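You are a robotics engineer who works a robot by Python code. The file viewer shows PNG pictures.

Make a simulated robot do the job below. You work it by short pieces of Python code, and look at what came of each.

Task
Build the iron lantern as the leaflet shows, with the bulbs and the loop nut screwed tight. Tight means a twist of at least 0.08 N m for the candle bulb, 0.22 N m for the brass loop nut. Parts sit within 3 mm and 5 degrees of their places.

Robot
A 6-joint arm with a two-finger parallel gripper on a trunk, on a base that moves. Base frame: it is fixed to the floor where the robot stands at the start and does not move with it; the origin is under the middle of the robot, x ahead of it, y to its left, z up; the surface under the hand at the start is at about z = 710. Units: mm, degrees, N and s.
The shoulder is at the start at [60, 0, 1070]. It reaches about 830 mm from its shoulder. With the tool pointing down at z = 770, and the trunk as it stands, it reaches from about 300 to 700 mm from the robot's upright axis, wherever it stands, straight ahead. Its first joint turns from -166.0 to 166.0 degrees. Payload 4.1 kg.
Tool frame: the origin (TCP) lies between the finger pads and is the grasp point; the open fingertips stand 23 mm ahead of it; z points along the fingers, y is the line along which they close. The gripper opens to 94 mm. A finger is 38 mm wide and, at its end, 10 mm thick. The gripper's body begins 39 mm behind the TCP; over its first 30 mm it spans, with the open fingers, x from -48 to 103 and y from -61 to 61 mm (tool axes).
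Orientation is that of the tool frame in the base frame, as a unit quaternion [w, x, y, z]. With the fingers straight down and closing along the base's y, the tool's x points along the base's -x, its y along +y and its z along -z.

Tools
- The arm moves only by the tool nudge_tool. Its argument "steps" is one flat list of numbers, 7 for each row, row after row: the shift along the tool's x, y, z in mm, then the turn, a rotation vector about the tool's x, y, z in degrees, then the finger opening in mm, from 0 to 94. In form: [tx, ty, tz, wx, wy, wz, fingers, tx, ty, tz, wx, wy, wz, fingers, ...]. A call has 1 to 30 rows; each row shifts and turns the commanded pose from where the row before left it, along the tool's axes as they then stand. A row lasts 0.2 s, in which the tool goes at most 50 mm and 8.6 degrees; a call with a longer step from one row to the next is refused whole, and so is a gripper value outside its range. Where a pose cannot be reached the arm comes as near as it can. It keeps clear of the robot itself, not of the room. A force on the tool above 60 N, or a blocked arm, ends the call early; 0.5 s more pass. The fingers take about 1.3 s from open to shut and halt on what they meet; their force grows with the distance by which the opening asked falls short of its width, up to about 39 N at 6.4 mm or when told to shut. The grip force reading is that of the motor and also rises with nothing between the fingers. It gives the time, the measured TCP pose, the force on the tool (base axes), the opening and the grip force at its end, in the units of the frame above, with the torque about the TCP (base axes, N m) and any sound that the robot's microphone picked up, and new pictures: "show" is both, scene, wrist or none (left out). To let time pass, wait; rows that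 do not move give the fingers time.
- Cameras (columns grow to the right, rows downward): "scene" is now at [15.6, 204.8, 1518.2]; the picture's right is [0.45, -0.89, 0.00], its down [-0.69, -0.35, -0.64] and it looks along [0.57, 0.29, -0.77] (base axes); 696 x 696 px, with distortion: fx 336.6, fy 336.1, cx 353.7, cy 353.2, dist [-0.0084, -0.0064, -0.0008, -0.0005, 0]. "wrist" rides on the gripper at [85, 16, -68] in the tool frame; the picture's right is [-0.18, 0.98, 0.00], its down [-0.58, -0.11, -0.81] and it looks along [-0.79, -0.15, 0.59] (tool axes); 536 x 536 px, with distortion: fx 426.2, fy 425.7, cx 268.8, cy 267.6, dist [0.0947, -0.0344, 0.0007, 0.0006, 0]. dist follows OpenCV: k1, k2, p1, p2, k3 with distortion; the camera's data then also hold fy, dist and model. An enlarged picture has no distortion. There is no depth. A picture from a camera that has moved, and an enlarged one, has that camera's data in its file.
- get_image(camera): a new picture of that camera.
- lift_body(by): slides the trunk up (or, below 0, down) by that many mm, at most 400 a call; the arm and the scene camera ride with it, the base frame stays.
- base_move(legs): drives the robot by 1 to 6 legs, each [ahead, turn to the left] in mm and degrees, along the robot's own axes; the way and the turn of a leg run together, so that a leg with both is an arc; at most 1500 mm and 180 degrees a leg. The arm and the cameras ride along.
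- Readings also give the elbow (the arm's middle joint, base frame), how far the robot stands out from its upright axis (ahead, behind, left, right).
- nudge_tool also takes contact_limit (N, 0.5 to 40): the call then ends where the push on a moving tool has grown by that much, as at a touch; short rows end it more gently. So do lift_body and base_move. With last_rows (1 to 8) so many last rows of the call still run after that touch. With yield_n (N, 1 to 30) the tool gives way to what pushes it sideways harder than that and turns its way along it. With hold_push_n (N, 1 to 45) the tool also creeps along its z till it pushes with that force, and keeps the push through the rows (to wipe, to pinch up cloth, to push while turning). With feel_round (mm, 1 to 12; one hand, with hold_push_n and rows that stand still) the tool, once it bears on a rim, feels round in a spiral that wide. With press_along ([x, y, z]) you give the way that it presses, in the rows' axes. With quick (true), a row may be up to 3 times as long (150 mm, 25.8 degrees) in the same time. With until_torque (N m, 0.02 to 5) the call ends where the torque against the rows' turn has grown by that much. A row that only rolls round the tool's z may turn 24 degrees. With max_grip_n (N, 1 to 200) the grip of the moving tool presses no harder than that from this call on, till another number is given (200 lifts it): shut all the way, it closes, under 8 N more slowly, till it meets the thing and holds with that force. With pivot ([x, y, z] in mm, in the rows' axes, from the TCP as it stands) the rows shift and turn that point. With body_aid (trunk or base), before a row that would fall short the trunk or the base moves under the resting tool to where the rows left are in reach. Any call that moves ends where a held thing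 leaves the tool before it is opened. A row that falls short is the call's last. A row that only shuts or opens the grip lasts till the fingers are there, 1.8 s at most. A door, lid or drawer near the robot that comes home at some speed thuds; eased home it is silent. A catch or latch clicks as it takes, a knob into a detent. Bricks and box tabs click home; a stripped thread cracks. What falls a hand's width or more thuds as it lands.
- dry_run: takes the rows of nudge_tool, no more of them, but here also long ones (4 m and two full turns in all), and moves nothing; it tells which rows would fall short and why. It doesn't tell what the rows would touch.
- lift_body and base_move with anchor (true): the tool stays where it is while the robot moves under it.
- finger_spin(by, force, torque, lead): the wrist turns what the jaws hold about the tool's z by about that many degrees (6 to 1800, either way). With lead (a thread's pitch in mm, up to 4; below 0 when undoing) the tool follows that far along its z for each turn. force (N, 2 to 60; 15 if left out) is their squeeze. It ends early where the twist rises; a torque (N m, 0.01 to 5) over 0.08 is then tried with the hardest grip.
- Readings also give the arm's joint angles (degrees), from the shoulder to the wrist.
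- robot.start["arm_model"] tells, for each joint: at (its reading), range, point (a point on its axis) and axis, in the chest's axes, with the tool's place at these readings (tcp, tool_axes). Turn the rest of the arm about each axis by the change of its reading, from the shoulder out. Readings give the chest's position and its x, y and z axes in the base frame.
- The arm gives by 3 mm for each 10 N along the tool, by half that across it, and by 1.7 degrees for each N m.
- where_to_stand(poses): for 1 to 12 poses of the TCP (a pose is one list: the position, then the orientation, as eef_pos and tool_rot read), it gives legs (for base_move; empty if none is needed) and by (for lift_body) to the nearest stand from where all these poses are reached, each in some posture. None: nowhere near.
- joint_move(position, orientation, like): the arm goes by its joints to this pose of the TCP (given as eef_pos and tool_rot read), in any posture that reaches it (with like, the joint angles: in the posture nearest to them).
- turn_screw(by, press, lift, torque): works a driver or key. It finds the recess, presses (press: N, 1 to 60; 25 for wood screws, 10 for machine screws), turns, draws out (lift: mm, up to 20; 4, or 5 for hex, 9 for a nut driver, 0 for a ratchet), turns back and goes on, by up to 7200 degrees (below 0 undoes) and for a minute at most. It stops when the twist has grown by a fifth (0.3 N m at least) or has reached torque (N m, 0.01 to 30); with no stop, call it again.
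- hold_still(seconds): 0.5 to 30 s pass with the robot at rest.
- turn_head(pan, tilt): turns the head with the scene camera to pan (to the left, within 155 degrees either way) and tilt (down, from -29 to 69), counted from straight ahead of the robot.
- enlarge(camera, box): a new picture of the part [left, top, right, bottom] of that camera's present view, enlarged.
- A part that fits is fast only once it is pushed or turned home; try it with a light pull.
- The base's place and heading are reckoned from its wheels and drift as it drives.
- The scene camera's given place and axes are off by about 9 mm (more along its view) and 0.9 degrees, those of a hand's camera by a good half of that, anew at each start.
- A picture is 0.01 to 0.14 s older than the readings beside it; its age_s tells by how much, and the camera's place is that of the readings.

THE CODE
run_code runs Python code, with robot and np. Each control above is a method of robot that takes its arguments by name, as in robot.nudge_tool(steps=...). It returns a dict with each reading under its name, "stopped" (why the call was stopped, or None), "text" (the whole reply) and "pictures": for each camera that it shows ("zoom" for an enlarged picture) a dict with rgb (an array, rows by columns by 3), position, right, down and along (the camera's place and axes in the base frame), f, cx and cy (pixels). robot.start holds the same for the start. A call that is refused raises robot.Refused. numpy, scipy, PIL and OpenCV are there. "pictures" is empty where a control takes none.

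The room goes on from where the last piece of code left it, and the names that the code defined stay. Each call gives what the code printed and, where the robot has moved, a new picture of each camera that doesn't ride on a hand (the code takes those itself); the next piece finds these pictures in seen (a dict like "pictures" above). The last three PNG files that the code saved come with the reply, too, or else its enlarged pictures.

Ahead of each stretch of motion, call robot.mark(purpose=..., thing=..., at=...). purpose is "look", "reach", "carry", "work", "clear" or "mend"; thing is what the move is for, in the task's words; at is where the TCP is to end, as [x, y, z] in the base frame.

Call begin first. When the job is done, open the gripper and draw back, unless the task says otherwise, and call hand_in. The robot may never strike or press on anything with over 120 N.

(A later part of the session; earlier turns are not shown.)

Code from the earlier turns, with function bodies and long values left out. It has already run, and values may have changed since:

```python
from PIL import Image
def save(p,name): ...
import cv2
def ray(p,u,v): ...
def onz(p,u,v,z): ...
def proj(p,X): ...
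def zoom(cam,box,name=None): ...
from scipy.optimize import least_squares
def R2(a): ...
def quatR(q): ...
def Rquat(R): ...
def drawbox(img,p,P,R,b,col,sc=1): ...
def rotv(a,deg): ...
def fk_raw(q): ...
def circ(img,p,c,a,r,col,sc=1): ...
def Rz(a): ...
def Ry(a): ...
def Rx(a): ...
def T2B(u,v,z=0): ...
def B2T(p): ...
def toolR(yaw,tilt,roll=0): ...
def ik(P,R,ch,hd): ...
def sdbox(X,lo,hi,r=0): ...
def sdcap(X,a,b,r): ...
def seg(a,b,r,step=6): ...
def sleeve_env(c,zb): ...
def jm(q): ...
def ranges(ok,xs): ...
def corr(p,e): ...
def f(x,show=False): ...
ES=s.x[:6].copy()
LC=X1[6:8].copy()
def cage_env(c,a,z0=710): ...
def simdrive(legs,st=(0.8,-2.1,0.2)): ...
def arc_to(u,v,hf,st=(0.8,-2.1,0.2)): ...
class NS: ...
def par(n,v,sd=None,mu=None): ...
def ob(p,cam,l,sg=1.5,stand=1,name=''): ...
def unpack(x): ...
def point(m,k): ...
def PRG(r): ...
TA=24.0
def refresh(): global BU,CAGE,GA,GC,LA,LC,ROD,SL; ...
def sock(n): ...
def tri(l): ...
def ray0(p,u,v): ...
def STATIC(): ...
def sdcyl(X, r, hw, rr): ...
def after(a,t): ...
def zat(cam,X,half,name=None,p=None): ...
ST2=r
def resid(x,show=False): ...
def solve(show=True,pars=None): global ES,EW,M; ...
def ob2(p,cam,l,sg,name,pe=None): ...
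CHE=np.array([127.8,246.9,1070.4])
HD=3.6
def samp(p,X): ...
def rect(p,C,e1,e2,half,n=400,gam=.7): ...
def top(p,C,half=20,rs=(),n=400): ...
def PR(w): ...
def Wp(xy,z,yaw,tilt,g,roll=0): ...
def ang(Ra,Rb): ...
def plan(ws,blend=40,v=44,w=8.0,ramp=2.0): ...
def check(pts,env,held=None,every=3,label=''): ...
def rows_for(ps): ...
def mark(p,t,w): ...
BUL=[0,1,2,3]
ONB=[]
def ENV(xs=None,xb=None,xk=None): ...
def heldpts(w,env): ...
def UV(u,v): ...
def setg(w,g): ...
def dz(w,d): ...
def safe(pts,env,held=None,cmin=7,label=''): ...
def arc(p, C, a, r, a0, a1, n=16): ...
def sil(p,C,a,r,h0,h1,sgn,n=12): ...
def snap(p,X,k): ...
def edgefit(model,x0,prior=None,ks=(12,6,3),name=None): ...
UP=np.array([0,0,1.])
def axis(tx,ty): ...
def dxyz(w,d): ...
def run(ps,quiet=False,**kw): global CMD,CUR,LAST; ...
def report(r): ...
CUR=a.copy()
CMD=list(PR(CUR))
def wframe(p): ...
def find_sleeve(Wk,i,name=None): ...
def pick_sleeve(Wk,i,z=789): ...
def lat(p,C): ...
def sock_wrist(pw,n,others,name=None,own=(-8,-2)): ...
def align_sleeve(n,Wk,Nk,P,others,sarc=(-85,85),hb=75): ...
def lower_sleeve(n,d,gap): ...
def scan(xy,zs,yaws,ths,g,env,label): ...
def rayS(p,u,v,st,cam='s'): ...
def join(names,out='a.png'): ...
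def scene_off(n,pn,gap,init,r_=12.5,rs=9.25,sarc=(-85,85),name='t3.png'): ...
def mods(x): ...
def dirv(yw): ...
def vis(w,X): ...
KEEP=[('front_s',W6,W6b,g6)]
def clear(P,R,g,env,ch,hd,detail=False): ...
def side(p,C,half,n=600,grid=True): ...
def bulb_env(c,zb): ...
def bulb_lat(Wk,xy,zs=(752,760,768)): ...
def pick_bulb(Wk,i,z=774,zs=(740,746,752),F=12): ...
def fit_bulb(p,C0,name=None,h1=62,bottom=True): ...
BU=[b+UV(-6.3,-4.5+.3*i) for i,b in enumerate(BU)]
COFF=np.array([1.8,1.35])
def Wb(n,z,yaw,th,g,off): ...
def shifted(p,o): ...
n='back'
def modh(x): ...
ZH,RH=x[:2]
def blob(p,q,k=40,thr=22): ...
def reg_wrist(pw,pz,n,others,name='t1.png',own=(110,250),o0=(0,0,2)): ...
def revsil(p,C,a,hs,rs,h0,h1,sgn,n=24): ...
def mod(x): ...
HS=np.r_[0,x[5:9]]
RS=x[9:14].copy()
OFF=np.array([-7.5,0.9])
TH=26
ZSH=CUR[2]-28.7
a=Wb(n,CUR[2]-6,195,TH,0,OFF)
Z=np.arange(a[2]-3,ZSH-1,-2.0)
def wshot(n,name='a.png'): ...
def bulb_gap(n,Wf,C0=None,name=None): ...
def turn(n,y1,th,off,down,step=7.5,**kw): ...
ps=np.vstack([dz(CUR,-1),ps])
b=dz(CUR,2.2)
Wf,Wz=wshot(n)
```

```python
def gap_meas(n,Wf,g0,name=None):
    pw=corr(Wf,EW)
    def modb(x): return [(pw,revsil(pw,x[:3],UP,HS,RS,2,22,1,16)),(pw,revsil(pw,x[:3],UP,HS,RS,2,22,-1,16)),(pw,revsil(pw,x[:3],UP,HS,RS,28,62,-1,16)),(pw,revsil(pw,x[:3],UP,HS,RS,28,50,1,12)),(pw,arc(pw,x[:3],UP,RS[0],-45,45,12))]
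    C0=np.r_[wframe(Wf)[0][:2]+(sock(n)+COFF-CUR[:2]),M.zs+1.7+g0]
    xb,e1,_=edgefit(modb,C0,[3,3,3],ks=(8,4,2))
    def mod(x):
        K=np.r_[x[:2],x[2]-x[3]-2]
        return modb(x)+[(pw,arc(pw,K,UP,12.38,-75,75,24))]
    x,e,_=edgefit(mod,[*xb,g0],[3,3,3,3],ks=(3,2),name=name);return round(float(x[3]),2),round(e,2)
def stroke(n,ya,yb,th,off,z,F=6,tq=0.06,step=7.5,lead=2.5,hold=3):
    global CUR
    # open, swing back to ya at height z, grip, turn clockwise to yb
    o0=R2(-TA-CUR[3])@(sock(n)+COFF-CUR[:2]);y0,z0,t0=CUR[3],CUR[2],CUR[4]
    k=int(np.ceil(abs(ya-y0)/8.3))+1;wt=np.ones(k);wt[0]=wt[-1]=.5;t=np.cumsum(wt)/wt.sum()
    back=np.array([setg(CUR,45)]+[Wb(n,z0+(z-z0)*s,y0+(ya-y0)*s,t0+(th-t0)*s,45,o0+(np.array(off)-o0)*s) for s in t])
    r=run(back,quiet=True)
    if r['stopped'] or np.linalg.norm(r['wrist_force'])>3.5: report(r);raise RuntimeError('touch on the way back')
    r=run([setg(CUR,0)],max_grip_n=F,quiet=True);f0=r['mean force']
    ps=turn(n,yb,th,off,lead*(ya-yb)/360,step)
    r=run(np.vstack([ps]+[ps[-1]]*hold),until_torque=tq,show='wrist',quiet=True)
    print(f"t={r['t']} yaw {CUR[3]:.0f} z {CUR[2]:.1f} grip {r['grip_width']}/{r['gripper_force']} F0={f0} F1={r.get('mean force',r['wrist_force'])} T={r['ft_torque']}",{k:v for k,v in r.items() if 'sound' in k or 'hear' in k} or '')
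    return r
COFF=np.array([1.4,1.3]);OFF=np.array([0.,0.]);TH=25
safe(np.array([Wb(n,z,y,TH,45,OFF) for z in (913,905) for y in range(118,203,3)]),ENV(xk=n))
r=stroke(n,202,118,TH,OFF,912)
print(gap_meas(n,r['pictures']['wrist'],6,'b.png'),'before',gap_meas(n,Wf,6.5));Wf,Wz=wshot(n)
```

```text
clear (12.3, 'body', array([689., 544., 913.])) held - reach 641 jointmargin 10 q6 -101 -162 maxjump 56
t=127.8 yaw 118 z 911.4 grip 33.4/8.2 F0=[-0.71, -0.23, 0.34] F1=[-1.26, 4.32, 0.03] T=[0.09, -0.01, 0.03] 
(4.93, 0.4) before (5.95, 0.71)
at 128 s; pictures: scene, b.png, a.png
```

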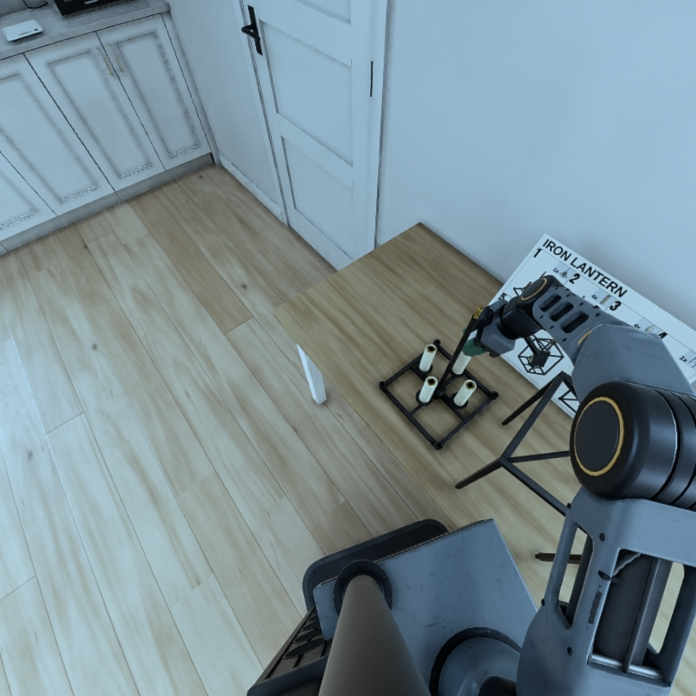

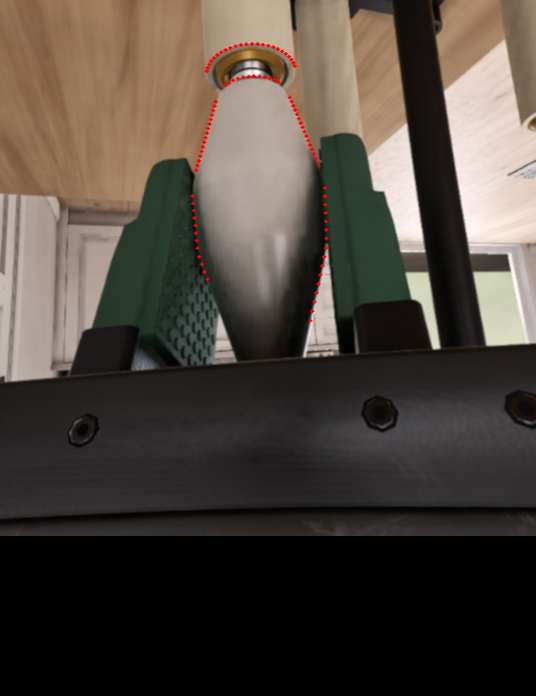

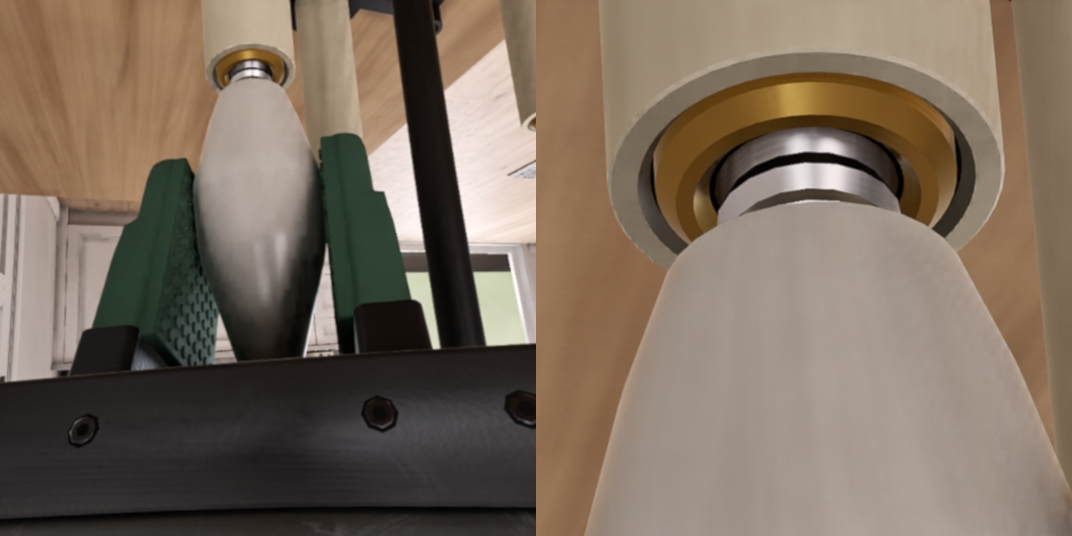

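```python
def prof(k): wt=np.ones(k);wt[0]=wt[-1]=.5;return np.cumsum(wt)/wt.sum()
def SW(z,yaw,g):
    s=(SC['ya']-yaw)/(SC['ya']-SC['yb']);w=Wb(SC['n'],z,yaw,SC['th'],g,[0,0]);w[:2]+=SC['D0']*(1-s)+SC['D1']*s;return w
def show_state(r,pre=''):
    ex={k:v for k,v in r.items() if k not in ST2 and k not in('pictures','mean force') and not k.startswith('joints allow') and not k.startswith('stopped')}
    print(f"t={r['t']} {pre} yaw {CUR[3]:.1f} z {CUR[2]:.1f} grip {r['grip_width']}/{r['gripper_force']} F={r.get('mean force',r['wrist_force'])} T={r['ft_torque']}",ex or '')
def regrip(z,F,ya=None):
    ya=SC['ya'] if ya is None else ya
    y0,z0=CUR[3],CUR[2];e0=setg(CUR,45)-SW(z0,y0,45)
    back=np.array([setg(CUR,45)]+[SW(z0+(z-z0)*s,y0+(ya-y0)*s,45)+e0*(1-s) for s in prof(int(np.ceil(abs(ya-y0)/8.3))+1)])
    r=run(back,quiet=True)
    if r['stopped'] or np.linalg.norm(r['wrist_force'])>3.5: report(r);raise RuntimeError('touch on the way back')
    r=run([setg(CUR,0)],max_grip_n=F,quiet=True);return r
def twist(yb,tq,step,hold=3):
    y0,z0=CUR[3],CUR[2];e0=setg(CUR,0)-SW(z0,y0,0)
    ps=np.array([SW(z0-SC['lead']*(y0-yb)/360*s,y0+(yb-y0)*s,0)+e0 for s in prof(int(np.ceil(abs(yb-y0)/step))+1)])
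    return run(np.vstack([ps]+[ps[-1]]*hold),until_torque=tq,show='wrist',quiet=True)
def stroke(z,F=6,tq=0.06,step=7.5):
    f0=np.array(regrip(z,F)['mean force'])
    r=twist(SC['yb'],tq,step,hold=2);show_state(r,f'F0={f0}')
    if not r['stopped']:
        f1=np.array(r.get('mean force',r['wrist_force']));SC['D0']=SC['D0']+.12*f0[:2];SC['D1']=SC['D1']+.12*f1[:2]
    return r
SC=dict(n='back',ya=202,yb=118,th=25,lead=2.8,D0=np.array([-.1,0]),D1=np.array([-.25,.8]))
g_=4.9
for i in range(4):
    r=stroke(ZSH+g_+1.0)
    g_,e=gap_meas(n,r['pictures']['wrist'],g_-.65,'b.png');print('  gap',g_,e)
    if r['stopped'] or g_<2.2: break
Wf,Wz=wshot(n)
```

```text
t=136.3 F0=[-0.61 -0.2   0.02] yaw 118.0 z 910.5 grip 33.6/4.6 F=[-2.14, 0.14, 0.42] T=[0.05, 0.01, -0.06] 
  gap 4.29 0.36
t=145.1 F0=[ 0.5   0.52 -0.01] yaw 118.0 z 909.9 grip 33.3/6.7 F=[1.29, 1.05, 0.65] T=[0.04, 0.0, -0.01] 
  gap 3.75 0.32
t=152.9 F0=[-0.47 -0.03  0.09] yaw 118.0 z 909.4 grip 33.7/7.2 F=[1.0, 2.07, 0.11] T=[0.05, -0.04, -0.01] 
  gap 3.15 0.41
t=161.3 F0=[ 0.06 -0.34  0.1 ] yaw 118.0 z 908.8 grip 33.6/5.0 F=[1.48, 0.52, 0.06] T=[-0.02, 0.04, -0.02] 
  gap 2.62 0.34
at 161 s; pictures: scene, b.png, a.png
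```

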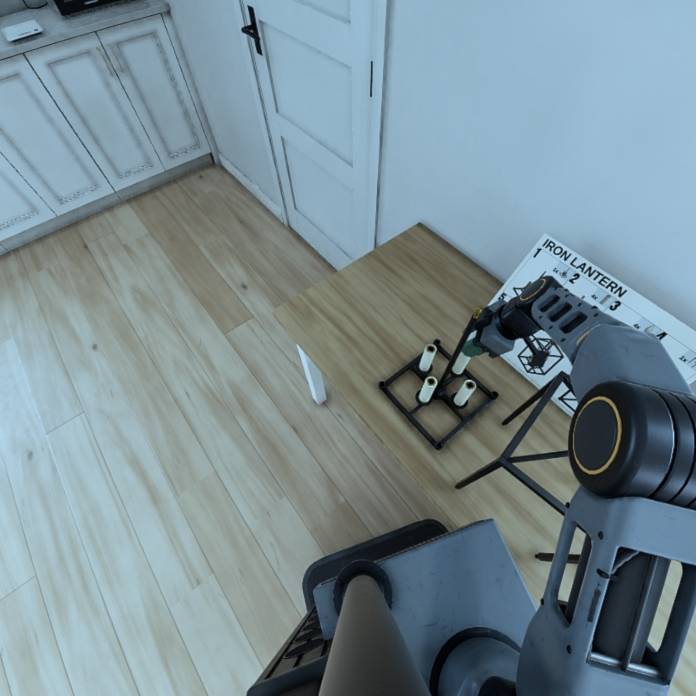

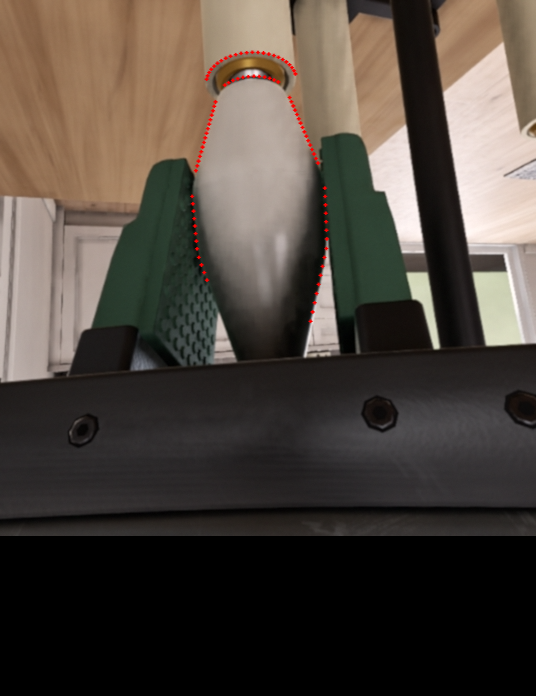

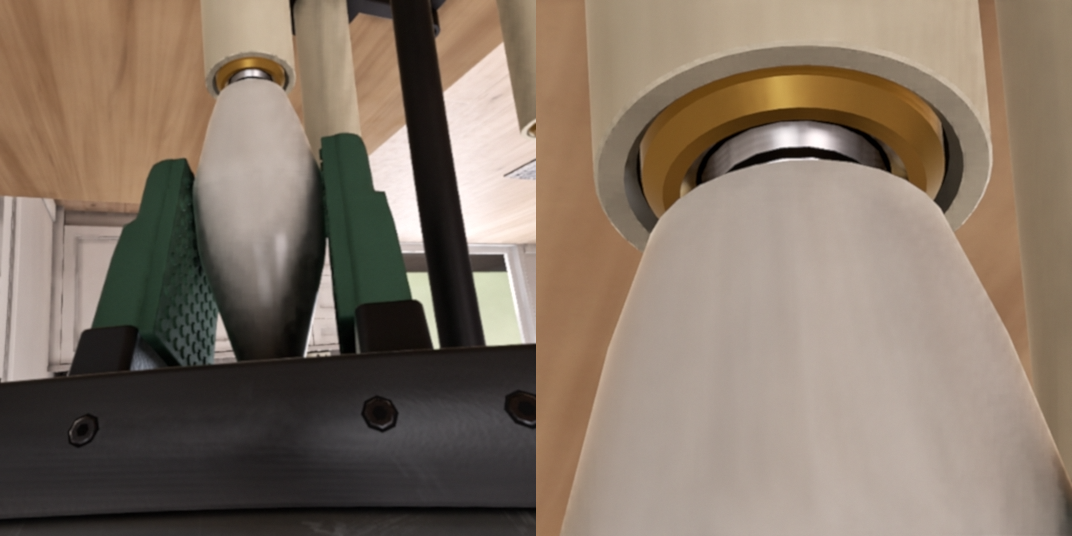

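```python
SC['lead']=2.5;TOT=483
for i in range(5):
    r=stroke(ZSH+g_+1.0,step=5.5);TOT+=SC['ya']-CUR[3]
    g_,e=gap_meas(n,r['pictures']['wrist'],g_-.5,'b.png');print('  gap',g_,e,'turned',TOT)
    if r['stopped']: break
Wf,Wz=wshot(n)
```

```text
t=170.5 F0=[0.29 0.2  0.08] yaw 118.0 z 908.3 grip 33.4/6.8 F=[0.41, -2.52, 0.22] T=[-0.02, 0.0, 0.0] 
  gap 1.92 0.3 turned 567.0
t=179.0 F0=[ 0.56 -0.55 -0.26] yaw 118.0 z 907.6 grip 33.4/7.1 F=[-0.33, -4.45, -0.19] T=[-0.01, -0.04, 0.04] 
  gap 1.93 0.42 turned 651.0
t=187.8 F0=[ 0.22 -1.03  0.76] yaw 118.0 z 907.6 grip 33.7/5.0 F=[0.74, 0.52, 0.65] T=[0.05, -0.06, -0.05] 
  gap 1.4 0.46 turned 735.0
t=197.0 F0=[-0.28 -0.42 -0.21] yaw 118.0 z 907.1 grip 34.0/6.4 F=[-1.89, -0.44, 0.08] T=[0.03, -0.01, 0.01] 
  gap 0.79 0.45 turned 819.0
t=206.4 F0=[-0.01  0.91 -0.08] yaw 118.0 z 906.5 grip 33.5/7.4 F=[1.85, 4.51, -0.08] T=[0.06, 0.01, 0.02] 
  gap 0.23 0.48 turned 903.0
at 206 s; pictures: scene, b.png, a.png
```

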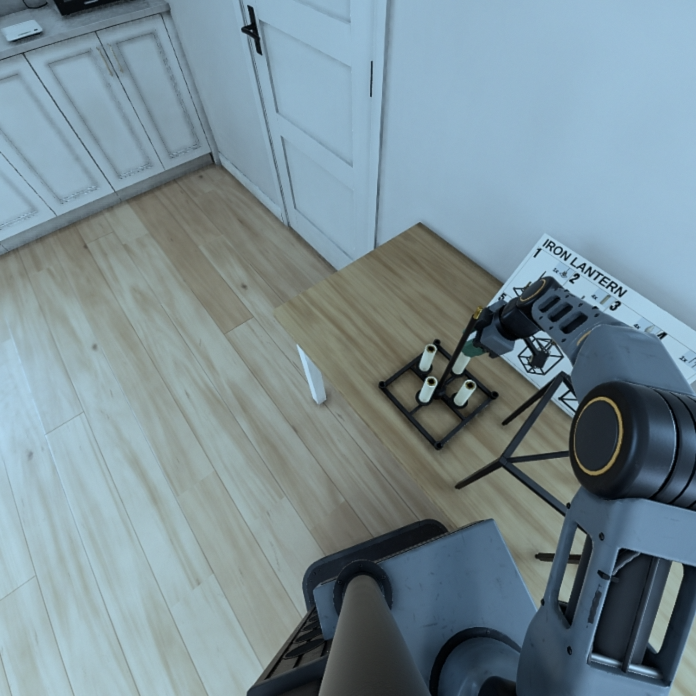

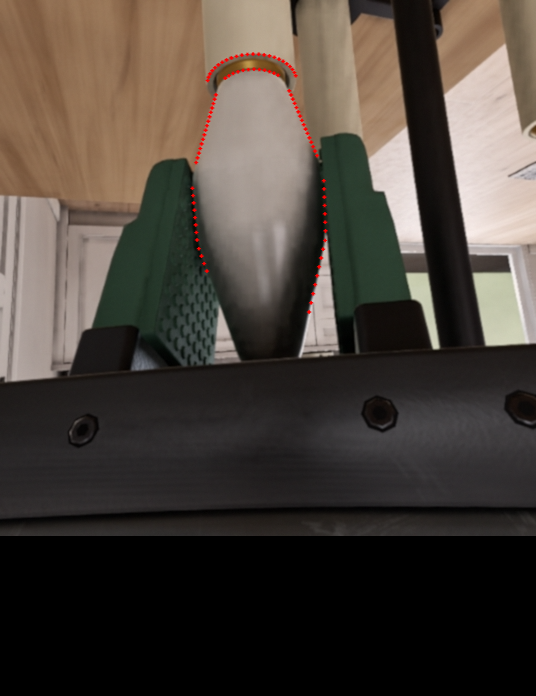

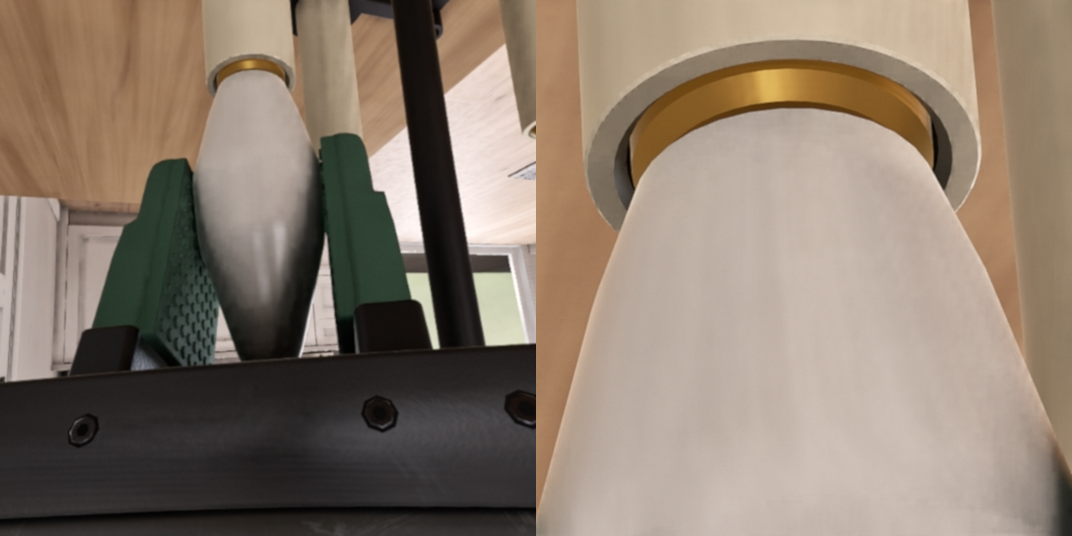

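```python
for i in range(3):
    r=stroke(905.3-.55*i,step=3.5);TOT+=SC['ya']-CUR[3]
    g_,e=gap_meas(n,r['pictures']['wrist'],g_-.4);print('  gap',g_,e,'turned',TOT)
    Wf,Wz=wshot(n,f'{"abc"[i]}.png')
    if r['stopped'] or r['ft_torque'][2]>.06: break
report(r)
```

```text
t=217.8 F0=[0.23 0.36 0.11] yaw 118.0 z 904.7 grip 33.9/5.3 F=[-0.52, 4.61, -0.12] T=[0.07, -0.02, 0.01] 
  gap -0.73 0.55 turned 987.0
t=227.6 P=[406.8 777.5 908. ] yaw=126.1 err=[-1.05 -0.54  3.78] rot=[0.17 0.06 0.03] F=[0.0, -0.2, 1.0] T=[0.01, -0.02, 0.0] g=33.8/3.9 chest=1070.2  stopped in row 23: the torque grew by the amount asked; the commanded pose is now the measured one
t=227.6 F0=[-0.4   0.63  0.03] yaw 126.1 z 904.2 grip 33.8/3.9 F=[0.0, -0.2, 1.0] T=[0.01, -0.02, 0.0] 
  gap -0.55 0.52 turned 1062.8625
t=227.6 P=[406.8 777.5 908. ] yaw=126.1 err=[-1.05 -0.54  3.78] rot=[0.17 0.06 0.03] F=[0.0, -0.2, 1.0] T=[0.01, -0.02, 0.0] g=33.8/3.9 chest=1070.2  stopped in row 23: the torque grew by the amount asked; the commanded pose is now the measured one
at 228 s; pictures: scene, a.png, b.png
```

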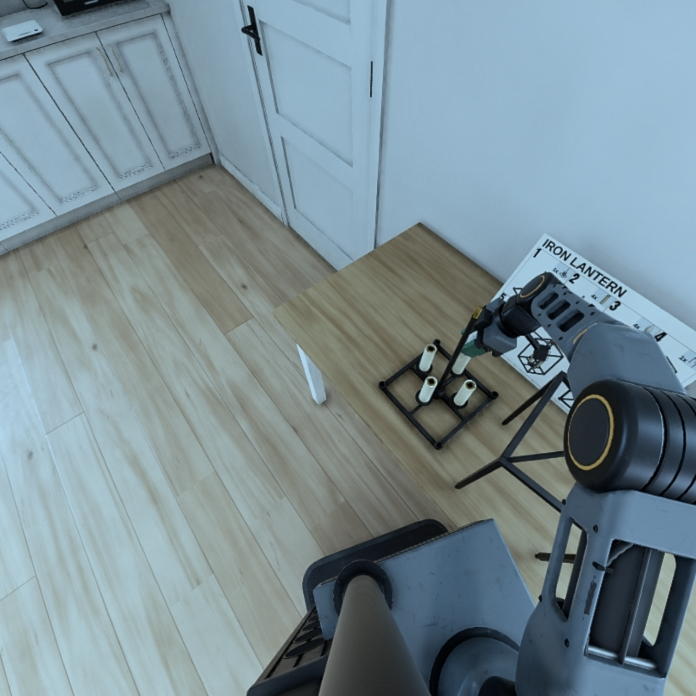

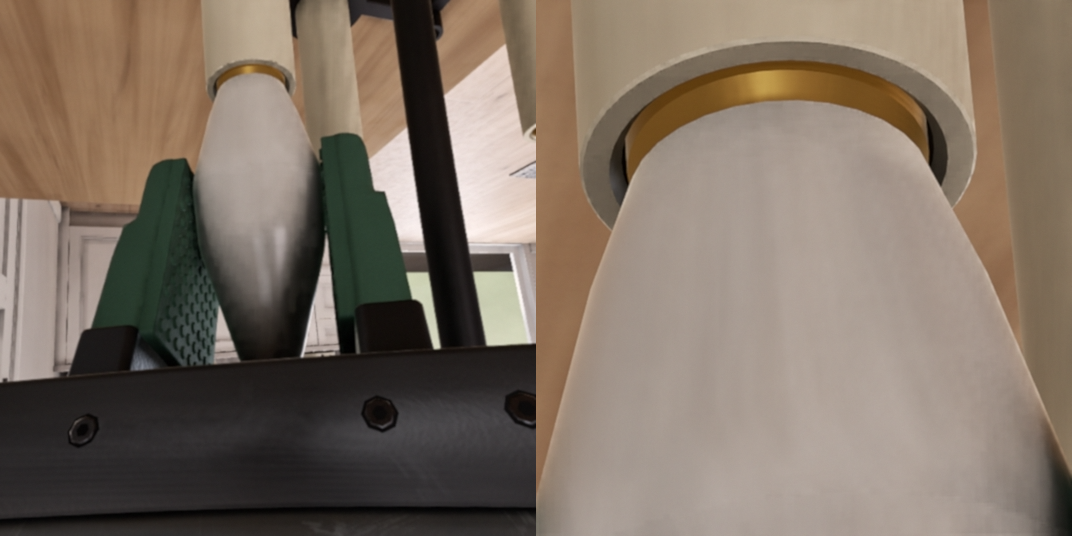

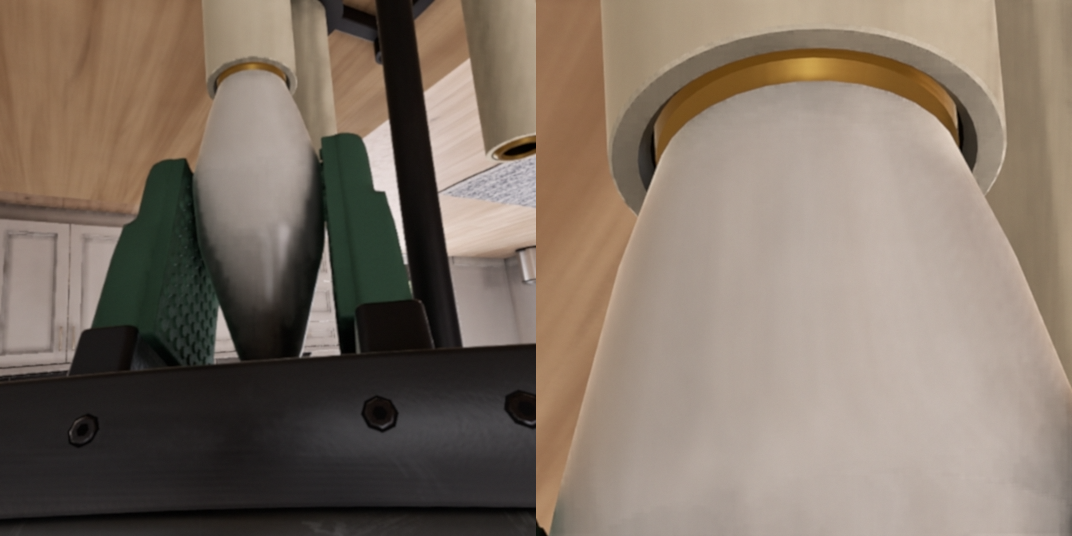

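```python
def sync(r):
    global CMD,CUR
    P,R,g=PRG(r);Q=R@toolR(0,CUR[4],CUR[5]).T;y=np.degrees(np.arctan2(Q[1,0]-Q[0,1],Q[0,0]+Q[1,1]))-TA
    CUR=CUR.copy();CUR[:3]=P;CUR[3]+=(y-CUR[3]+180)%360-180;CMD=[P,R]
_run=run
def run(ps,quiet=False,**kw):
    r=_run(ps,quiet,**kw)
    if 'commanded pose is now the measured' in r['text']: sync(r)
    return r
print(r['text'])
sync(r);CMD=list(PR(CUR))
r=run([setg(CUR,0)],max_grip_n=11)
r=twist(115,0.13,1.2,hold=2);report(r);print(r['text'])
Wf,Wz=wshot(n)
```

```text
t: 227.6
eef_pos: [406.8, 777.5, 908.0]
tool_rot: [-0.057, 0.943, -0.251, -0.21]
wrist_force: [0.0, -0.2, 1.0]
ft_torque: [0.01, -0.02, 0.0]
grip_width: 33.8
gripper_force: 3.9
joint angles: [-56.3, 52.0, 0.0, 73.2, 30.0, 58.4, -107.1]
elbow: [321.1, 483.2, 1234.1]
joints allow a turn about the tool's z of: [280.0, -60.0]
trunk travel left (down, up): [-500.0, 90.0]
robot x, y, heading: [128.6, 243.8, 3.8]
stands out: [435.0, 261.0, 556.0, 268.0]
chest position: [128.0, 247.7, 1070.2]
chest axes: [[0.9981, 0.0623, 0.0001], [-0.0623, 0.9981, -0.0001], [-0.0001, 0.0001, 1.0]]
head pan, tilt: [71.9, 60.0]
stopped in row 23: the torque grew by the amount asked; the commanded pose is now the measured one
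t=228.2 P=[406.8 777.5 908. ] yaw=126.2 err=[0. 0. 0.] rot=[0.17 0.06 0.  ] F=[1.2, -0.1, -0.3] T=[-0.02, -0.03, 0.01] g=33.2/9.2 chest=1070.2 {'mean force': [0.02, -0.65, 1.13]} 
t=234.1 P=[406.8 777.6 907.9] yaw=115.0 err=[-0.   -0.11 -0.02] rot=[ 0.28 -0.23  0.41] F=[-0.6, -0.4, 1.0] T=[0.0, 0.0, 0.1] g=33.3/10.4 chest=1070.2 {'mean force': [0.67, 0.01, 0.54]} 
t: 234.1
eef_pos: [406.8, 777.6, 907.9]
tool_rot: [-0.078, 0.916, -0.338, -0.202]
wrist_force: [-0.6, -0.4, 1.0]
mean force: [0.67, 0.01, 0.54]
ft_torque: [0.0, 0.0, 0.1]
grip_width: 33.3
gripper_force: 10.4
joint angles: [-56.5, 49.5, 0.0, 78.1, 31.9, 51.8, -99.3]
elbow: [317.6, 476.1, 1245.0]
joints allow a turn about the tool's z of: [270.0, -70.0]
trunk travel left (down, up): [-500.0, 90.0]
robot x, y, heading: [128.5, 243.8, 3.8]
stands out: [424.0, 261.0, 551.0, 268.0]
chest position: [128.0, 247.7, 1070.2]
chest axes: [[0.998, 0.0625, 0.0], [-0.0625, 0.998, -0.0001], [0.0, 0.0001, 1.0]]
head pan, tilt: [71.9, 60.0]
at 234 s; pictures: scene, a.png
```

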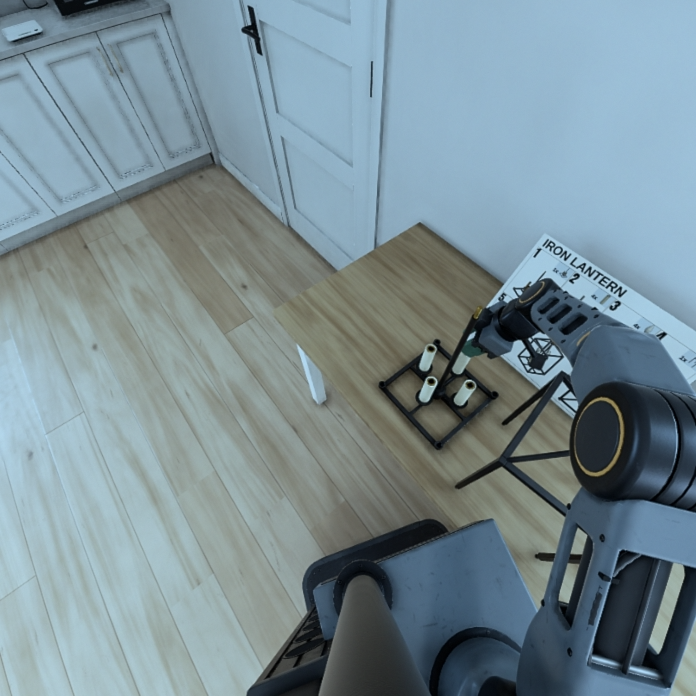

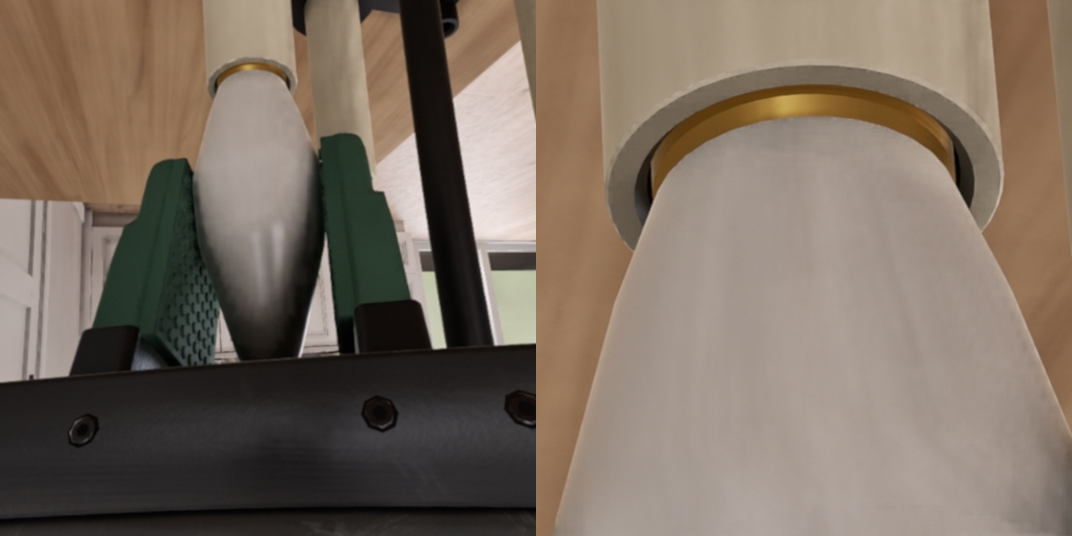

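```python
print(list(robot.get_image(camera='wrist').keys()))
def tq_mean(k=4):
    T=np.array([robot.hold_still(seconds=0.5)['ft_torque'] for _ in range(k)]);print('torque z',T[:,2],'mean',T.mean(0).round(3).tolist());return T.mean(0)
T=tq_mean(3)
r=regrip(906.5,11,ya=145);report(r)
r=twist(116,0.13,2.0,hold=2);report(r)
Wf,Wz=wshot(n)
```

```text
['stopped', 'text', 'taken', 'pictures']
torque z [0.11 0.14 0.08] mean [0.013, -0.017, 0.11]
t=238.9 P=[408.5 777.2 907.1] yaw=145.0 err=[ 0.66 -0.49  0.6 ] rot=[ 0.24 -0.08 -0.1 ] F=[-0.2, -1.0, 0.8] T=[-0.05, -0.02, 0.0] g=33.2/9.1 chest=1070.2 {'mean force': [-0.44, 0.14, 0.33]} 
t=240.1 P=[408.5 777.1 907.1] yaw=141.9 err=[ 0.66 -0.65  0.62] rot=[ 0.16  0.   -0.01] F=[1.4, -0.2, 0.7] T=[-0.01, 0.02, -0.03] g=33.2/8.9 chest=1070.2  stopped in row 3: the torque grew by the amount asked; the commanded pose is now the measured one
t=240.1 P=[408.5 777.1 907.1] yaw=141.8 err=[0. 0. 0.] rot=[0. 0. 0.] F=[1.4, -0.2, 0.7] T=[-0.01, 0.02, -0.03] g=33.2/8.9 chest=1070.2  stopped in row 3: the torque grew by the amount asked; the commanded pose is now the measured one
at 240 s; pictures: scene, a.png
```

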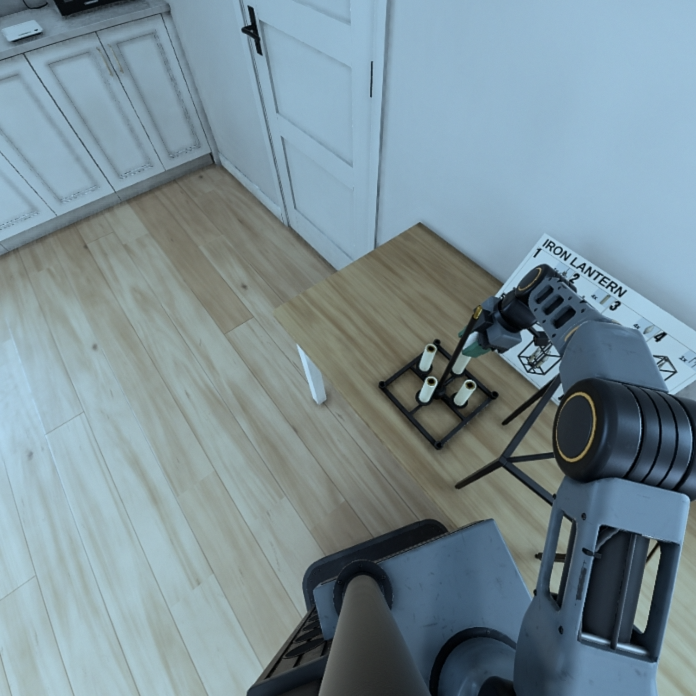

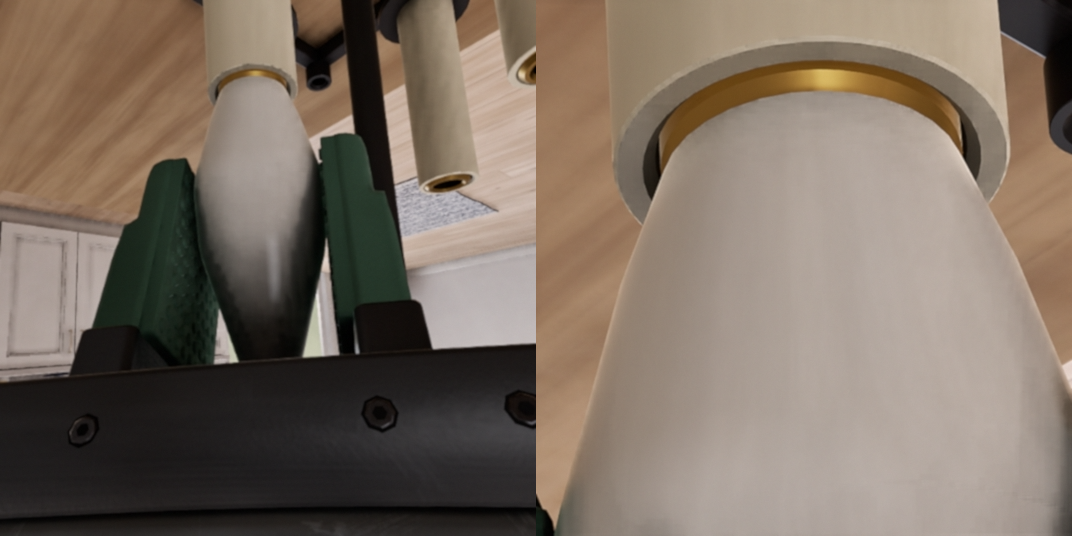

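```python
ONB.append('back')
scan(BU[1],(776,800,840,880),(-15,0,15,30),(25,),52,ENV(xb=1),'b1')
up=Wp(CUR[:2]-22*dirv(142),975,140,25,52)
ps,pts=plan([setg(CUR,48),up,Wp(UV(735,500),1065,125,25,52),Wp(UV(770,300),1085,70,25,52),Wp(UV(820,60),1050,15,25,52),Wp(BU[1]-22*dirv(8),890,8,25,52),Wp(BU[1]-6*dirv(8),805,8,25,52)],blend=[25,50,90,90,40])
safe(pts,ENV(xk='back',xb=1));check(pts,bulb_env(sock('back')+COFF,860),label='own bulb');print(len(ps))
mark('clear','candle bulb',up)
run([setg(CUR,52)],quiet=True);ps[:,6]=52
mark('reach','candle bulb',Wp(BU[1],776,0,0,0))
r=run(ps,show='wrist');Wk=r['pictures']['wrist'];KEEP.append(('b1',Wk,None,PRG(r)))
def find_bulb(Wk,i,name='a.png'):
    pa=corr(Wk,EW)
    def mod(B): return [(pa,revsil(pa,B,UP,HS,RS,4,82,1,50)),(pa,revsil(pa,B,UP,HS,RS,4,82,-1,50)),(pa,arc(pa,B+HS[-1]*UP,UP,RS[-1],130,230,8))]
    x,e,sd=edgefit(mod,[*BU[i],731],[3,3,2],ks=(14,8,4,2),name=name);print('bulb',i,x-np.r_[BU[i],731],e,sd);return x
xb=find_bulb(Wk,1)
Nk=zat('scene',np.r_[LC,790],62,'b.png')
```

```text
b1 25 -15:20fin/529/57 0:21fin/530/57 15:21fin/536/57 30:20fin/547/55
 clear (15.1, 'finger', array([689., 544., 907.])) held - reach 596 jointmargin 37 q6 -118 -50 maxjump 3
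own bulb clear (5.9, 'finger', array([689., 544., 907.])) held - reach 596 jointmargin 37 q6 -118 -50 maxjump 3
25
t=246.2 P=[748.5 401.1 805.5] yaw=8.0 err=[0.14 0.66 0.5 ] rot=[ 0.04 -0.25  0.35] F=[-0.3, 0.3, -0.1] T=[0.0, 0.04, 0.0] g=52.4/0.1 chest=1070.2  
bulb 1 [ 0.62  1.25 -0.99] 0.48430747828582105 [0.2  0.09 0.1 ]
at 246 s; pictures: scene, a.png, b.png
```

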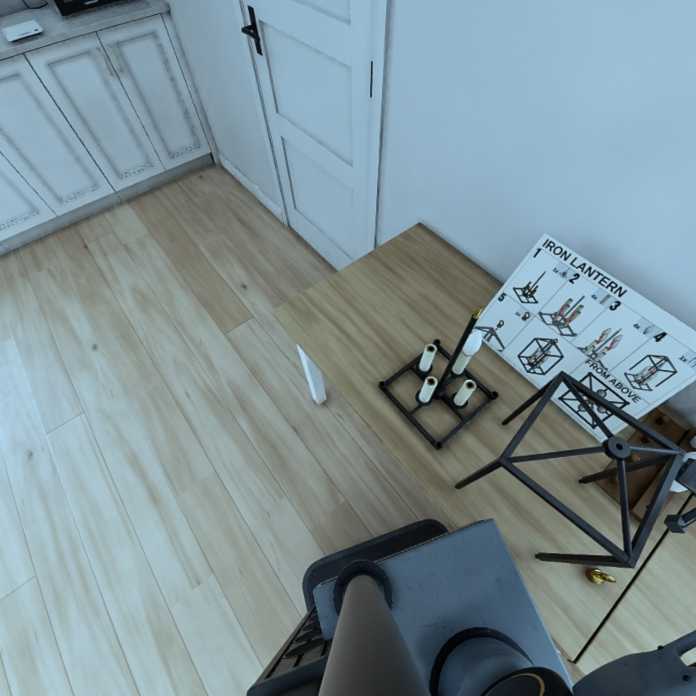

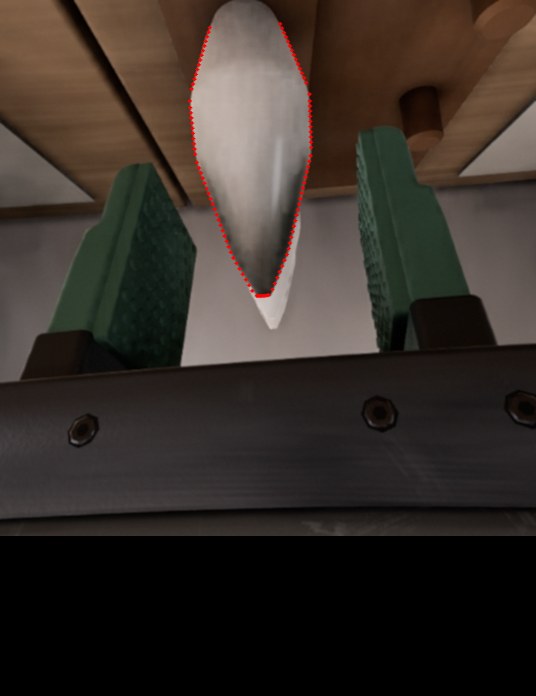

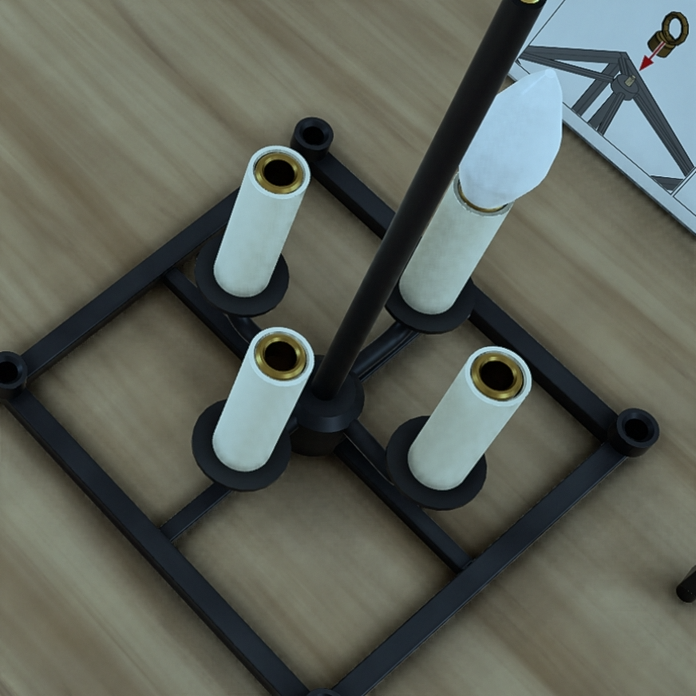

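```python
def pick_bulb(Wk,i,xb,H=46,F=12,off=0):
    d=xb+[0,0,H]-wframe(Wk)[0]-np.r_[off*dirv(CUR[3]),0];pk=dxyz(CUR,d);print('pick offset from model',pk[:2]-BU[i],pk[2]);assert np.linalg.norm(pk[:2]-BU[i])<6+abs(off)
    ps,pts=plan([CUR,pk],v=16);safe(pts,ENV(xb=i))
    r=run(ps,show='wrist');A=r['pictures']['wrist'];r=run([setg(pk,0)],max_grip_n=F,show='wrist');B=r['pictures']['wrist']
    KEEP.append((f'b{i}pick',A,B,PRG(r)))
    assert 30<r['grip_width']<38 and np.linalg.norm(r['mean force'])<4
    BUL.remove(i);return heldpts(CUR,np.vstack([bulb_env(CUR[:2],733),[[*CUR[:2],720,7]]]))
for yw in (-22,-25,-30,-40,-60,-110,-114):
    w=Wb('left',928,yw,25,34,[0,0]);print(yw,vis(w,np.r_[sock('left'),860]),vis(w,np.r_[sock('left'),880]),[(lambda c,k,q,D:(round(c),k,round(D),round(jm(q))))(*clear(*PR(dz(w,d_)),45,ENV(xk='left'),CHE,HD)) for d_ in (100,0,-22)])
held=pick_bulb(Wk,1,xb)
n='left';tg=Wb(n,930,-28,25,34,[0,0])
ps,pts=plan([setg(CUR,34),Wp(CUR[:2],850,8,25,34),Wp(CUR[:2]+UV(-30,0),1100,5,25,34),Wp(UV(650,250),1150,-8,25,34),Wp(UV(550,480),1130,-22,25,34),Wp(UV(590,615),1080,-28,25,34),Wp(tg[:2]+UV(-3,3),985,-28,25,34),tg],blend=[30,90,110,70,50,25])
safe(pts[14:],ENV(xk=n),held)
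ps[:,6]=0;print(len(ps))
mark('carry','candle bulb',dz(tg,-17))
r=run(ps,show='wrist');W6=r['pictures']['wrist'];g6=PRG(r);save(W6,'a.png')
W6a=zoom('wrist',[170,0,330,160],'b.png')
N6=zat('scene',np.r_[sock(n),900],45,'c.png');KEEP.append(('b1 over',W6,W6a,g6,N6))
```

```text
-22 (0, 'body', -79) (-5, 'body', -79) [(11, 'body', 569, 49), (7, 'body', 557, 60), (7, 'body', 557, 62)]
-25 (2, 'body', -79) (-3, 'body', -79) [(12, 'finger', 573, 47), (9, 'body', 561, 58), (9, 'body', 561, 60)]
-30 (2, 'fore', -79) (-3, 'finger', -79) [(12, 'finger', 579, 44), (12, 'finger', 568, 55), (12, 'finger', 567, 57)]
-40 (2, 'finger', -79) (-4, 'finger', -79) [(11, 'finger', 592, 38), (11, 'finger', 581, 49), (11, 'finger', 580, 51)]
-60 (1, 'elbow', -79) (-4, 'finger', -79) [(17, 'finger', 616, 26), (17, 'finger', 605, 37), (17, 'finger', 605, 39)]
-110 (1, 'finger', -74) (-2, 'finger', -74) [(23, 'finger', 656, -99), (23, 'box', 645, 8), (14, 'fore', 645, 8)]
-114 (3, 'finger', -74) (-1, 'finger', -74) [(22, 'finger', 657, -99), (20, 'fore', 646, 5), (10, 'fore', 646, 5)]
pick offset from model [ 2.4  -1.39] 775.9970311221833
 clear (20.6, 'finger', array([854.,  60., 776.])) held - reach 534 jointmargin 57 q6 -50 -51 maxjump 1
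t=247.3 P=[754.5 403.1 775.4] yaw=8.0 err=[-1.35  0.88 -0.6 ] rot=[ 0.04 -0.25  0.35] F=[0.3, -0.5, 0.4] T=[0.0, 0.01, -0.01] g=52.4/0.0 chest=1070.2  
t=249.3 P=[754.7 403.6 775.2] yaw=8.0 err=[-1.15  1.38 -0.8 ] rot=[ 0.15 -0.22  0.38] F=[-0.2, 0.2, -0.2] T=[-0.05, -0.01, -0.03] g=33.4/10.7 chest=1070.2 {'mean force': [0.14, -0.05, -0.08]} 
 clear (10.8, 'body', array([630., 601., 930.])) held (26.1, array([854.,  60., 817.])) reach 575 jointmargin 30 q6 -45 103 maxjump 7
27
t=255.2 P=[329.5 805.  928.2] yaw=-28.0 err=[-1.77 -0.89 -1.8 ] rot=[ 0.02 -0.32  0.13] F=[0.4, -0.3, -0.3] T=[0.04, -0.05, 0.0] g=33.4/10.3 chest=1070.2
at 255 s; pictures: scene, a.png, b.png, c.png
```

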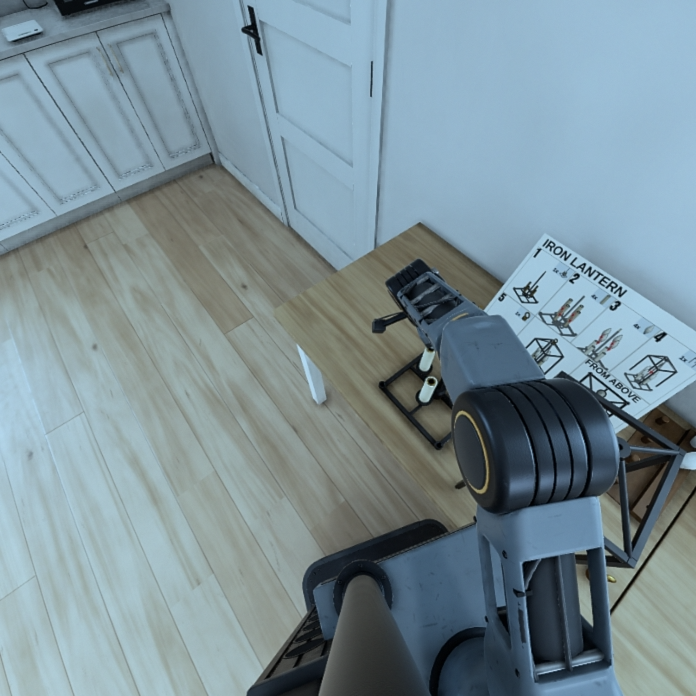

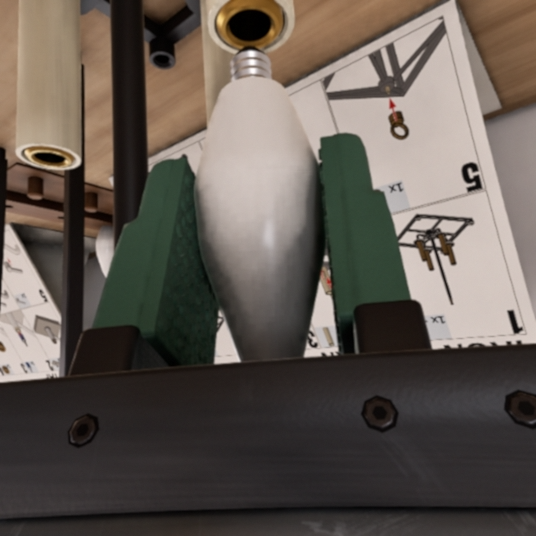

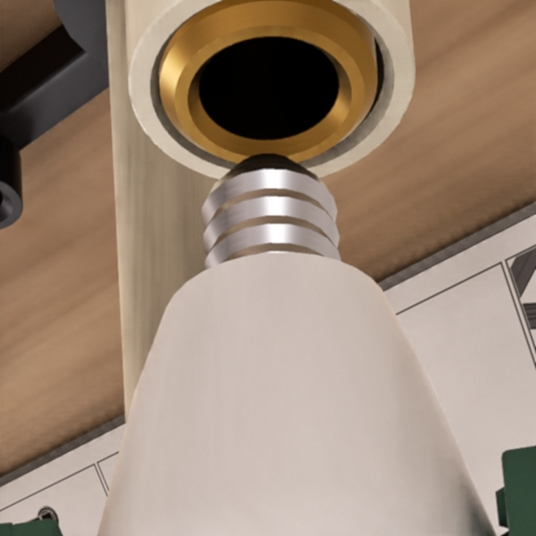

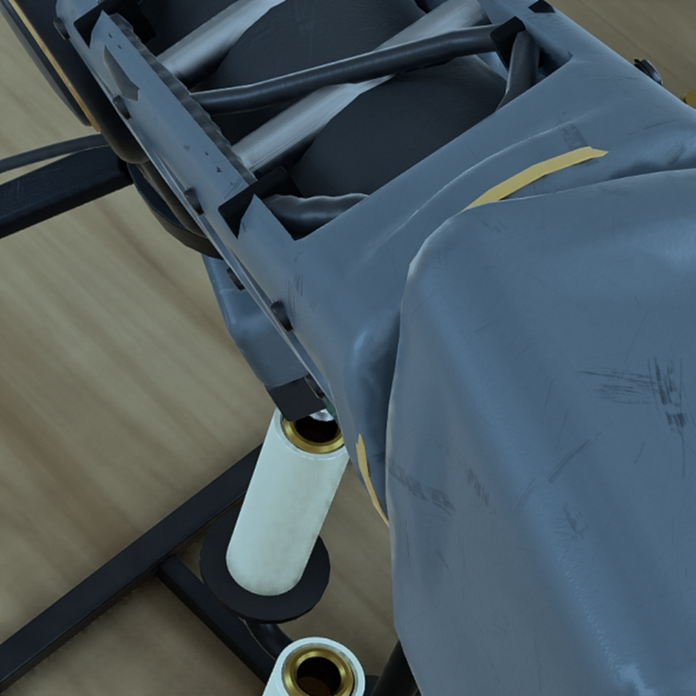

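```python
def reg2(Wf,Wz,n,others,rod=None,name='t1.png',own=(110,250),o0=(2,0,1.7)):
    pw,pz=corr(Wf,EW),corr(Wz,EW);o0=np.array(o0,float)
    B=[(pw,m,blob(pw,proj(pw,np.r_[sock(m),M.zs]+o0)[0],30,40),1) for m in others]+[(pz,n,blob(pz,proj(pz,np.r_[sock(n),M.zs]+o0)[0],130,35),.4)]
    B=[b for b in B if b[2] is not None]
    def fb(x): return np.concatenate([(proj(p,np.r_[sock(m),M.zs-ZH+.15]+x)[0]-q)*w for p,m,q,w in B]+[(x-o0)/3])
    x=least_squares(fb,o0).x;print('holes',[(m,q) for p,m,q,w in B],x,fb(x))
    def mod(x):
        o=[(pz,arc(pz,np.r_[sock(n),M.zs-ZH]+x,UP,RH,*own,24))] if own else []
        if rod: o+=[(pw,sil(pw,np.r_[LC,M.zs]+x,UP,6,*rod,s_,6)) for s_ in (1,-1)]
        return o
    for k in (8,4,3):
        E=[snap(p,X,k) for p,X in mod(x)]
        s=least_squares(lambda x:np.concatenate([fb(x)*3]+[(((proj(p,X)-e)*nn).sum(1))[ok]*.5 for (p,X),(e,nn,ok) in zip(mod(x),E)]),x,loss='soft_l1');x=s.x
    print('registered',x,fb(x),round(np.median(np.abs(s.fun)),2));return x
def bulb_rel(Wf,Wz,n,ow,H=46,name='a.png',base=True,off=0):
    qw,qz=shifted(corr(Wf,EW),ow),shifted(corr(Wz,EW),ow);S=np.r_[sock(n),M.zs];Rh=R2(-TA-CUR[3])
    def mod0(x):
        C=x[:3];a=axis(*x[3:5]);return [(qw,revsil(qw,C,a,HS,RS,2,69,1,50)),(qw,revsil(qw,C,a,HS,RS,2,69,-1,50)),(qw,arc(qw,C,a,RS[0],-55,55,16))]
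    def mod(x):
        C=x[:3];a=axis(*x[3:5]);return mod0(x)+[(qw,sil(qw,C,a,5.72,-11,-5,s_,6)) for s_ in (1,-1)]
    x,e,sd=edgefit(mod if base else mod0,[*(wframe(Wf)[0]-ow+np.r_[off*dirv(CUR[3]),-H]),0,0],[4,4,4,.6,.6],ks=(8,4,2,2),name=name)
    print('shoulder along/left',Rh@(x[:2]-S[:2]),'height',round(x[2]-S[2],1),'tilt',Rh@x[3:5],round(e,2),'in hand',Rh@(x[:2]-(wframe(Wf)[0]-ow)[:2]))
    return x[:3]-S,x[3:5]
ow=reg2(W6,W6a,n,['front'],rod=(-40,10))
rel,tl=bulb_rel(W6,W6a,n,ow)
pn=corr(N6,ES);img=N6['rgb'].copy()
for u in proj(pn,arc(pn,np.r_[sock(n),M.zs]+rel-[0,0,11.5],UP,5.2,-90,90,12)): cv2.circle(img,(int(u[0]*16),int(u[1]*16)),8,(255,0,0),-1,cv2.LINE_AA,4)
Image.fromarray(cv2.resize(img[380:470,270:360],None,fx=7,fy=7,interpolation=cv2.INTER_CUBIC)).save('b.png')
```

```text
holes [('left', array([267.88,  87.12]))] [1.56 2.43 0.56] [-0.05  0.04 -0.15  0.81 -0.38]
registered [1.21 2.53 0.99] [ 0.07  0.47 -0.26  0.84 -0.24] 0.37
shoulder along/left [-0.53 -0.6 ] height 23.5 tilt [0.25 0.28] 0.26 in hand [ 1.28 -0.65]
at 255 s; pictures: a.png, b.png
```

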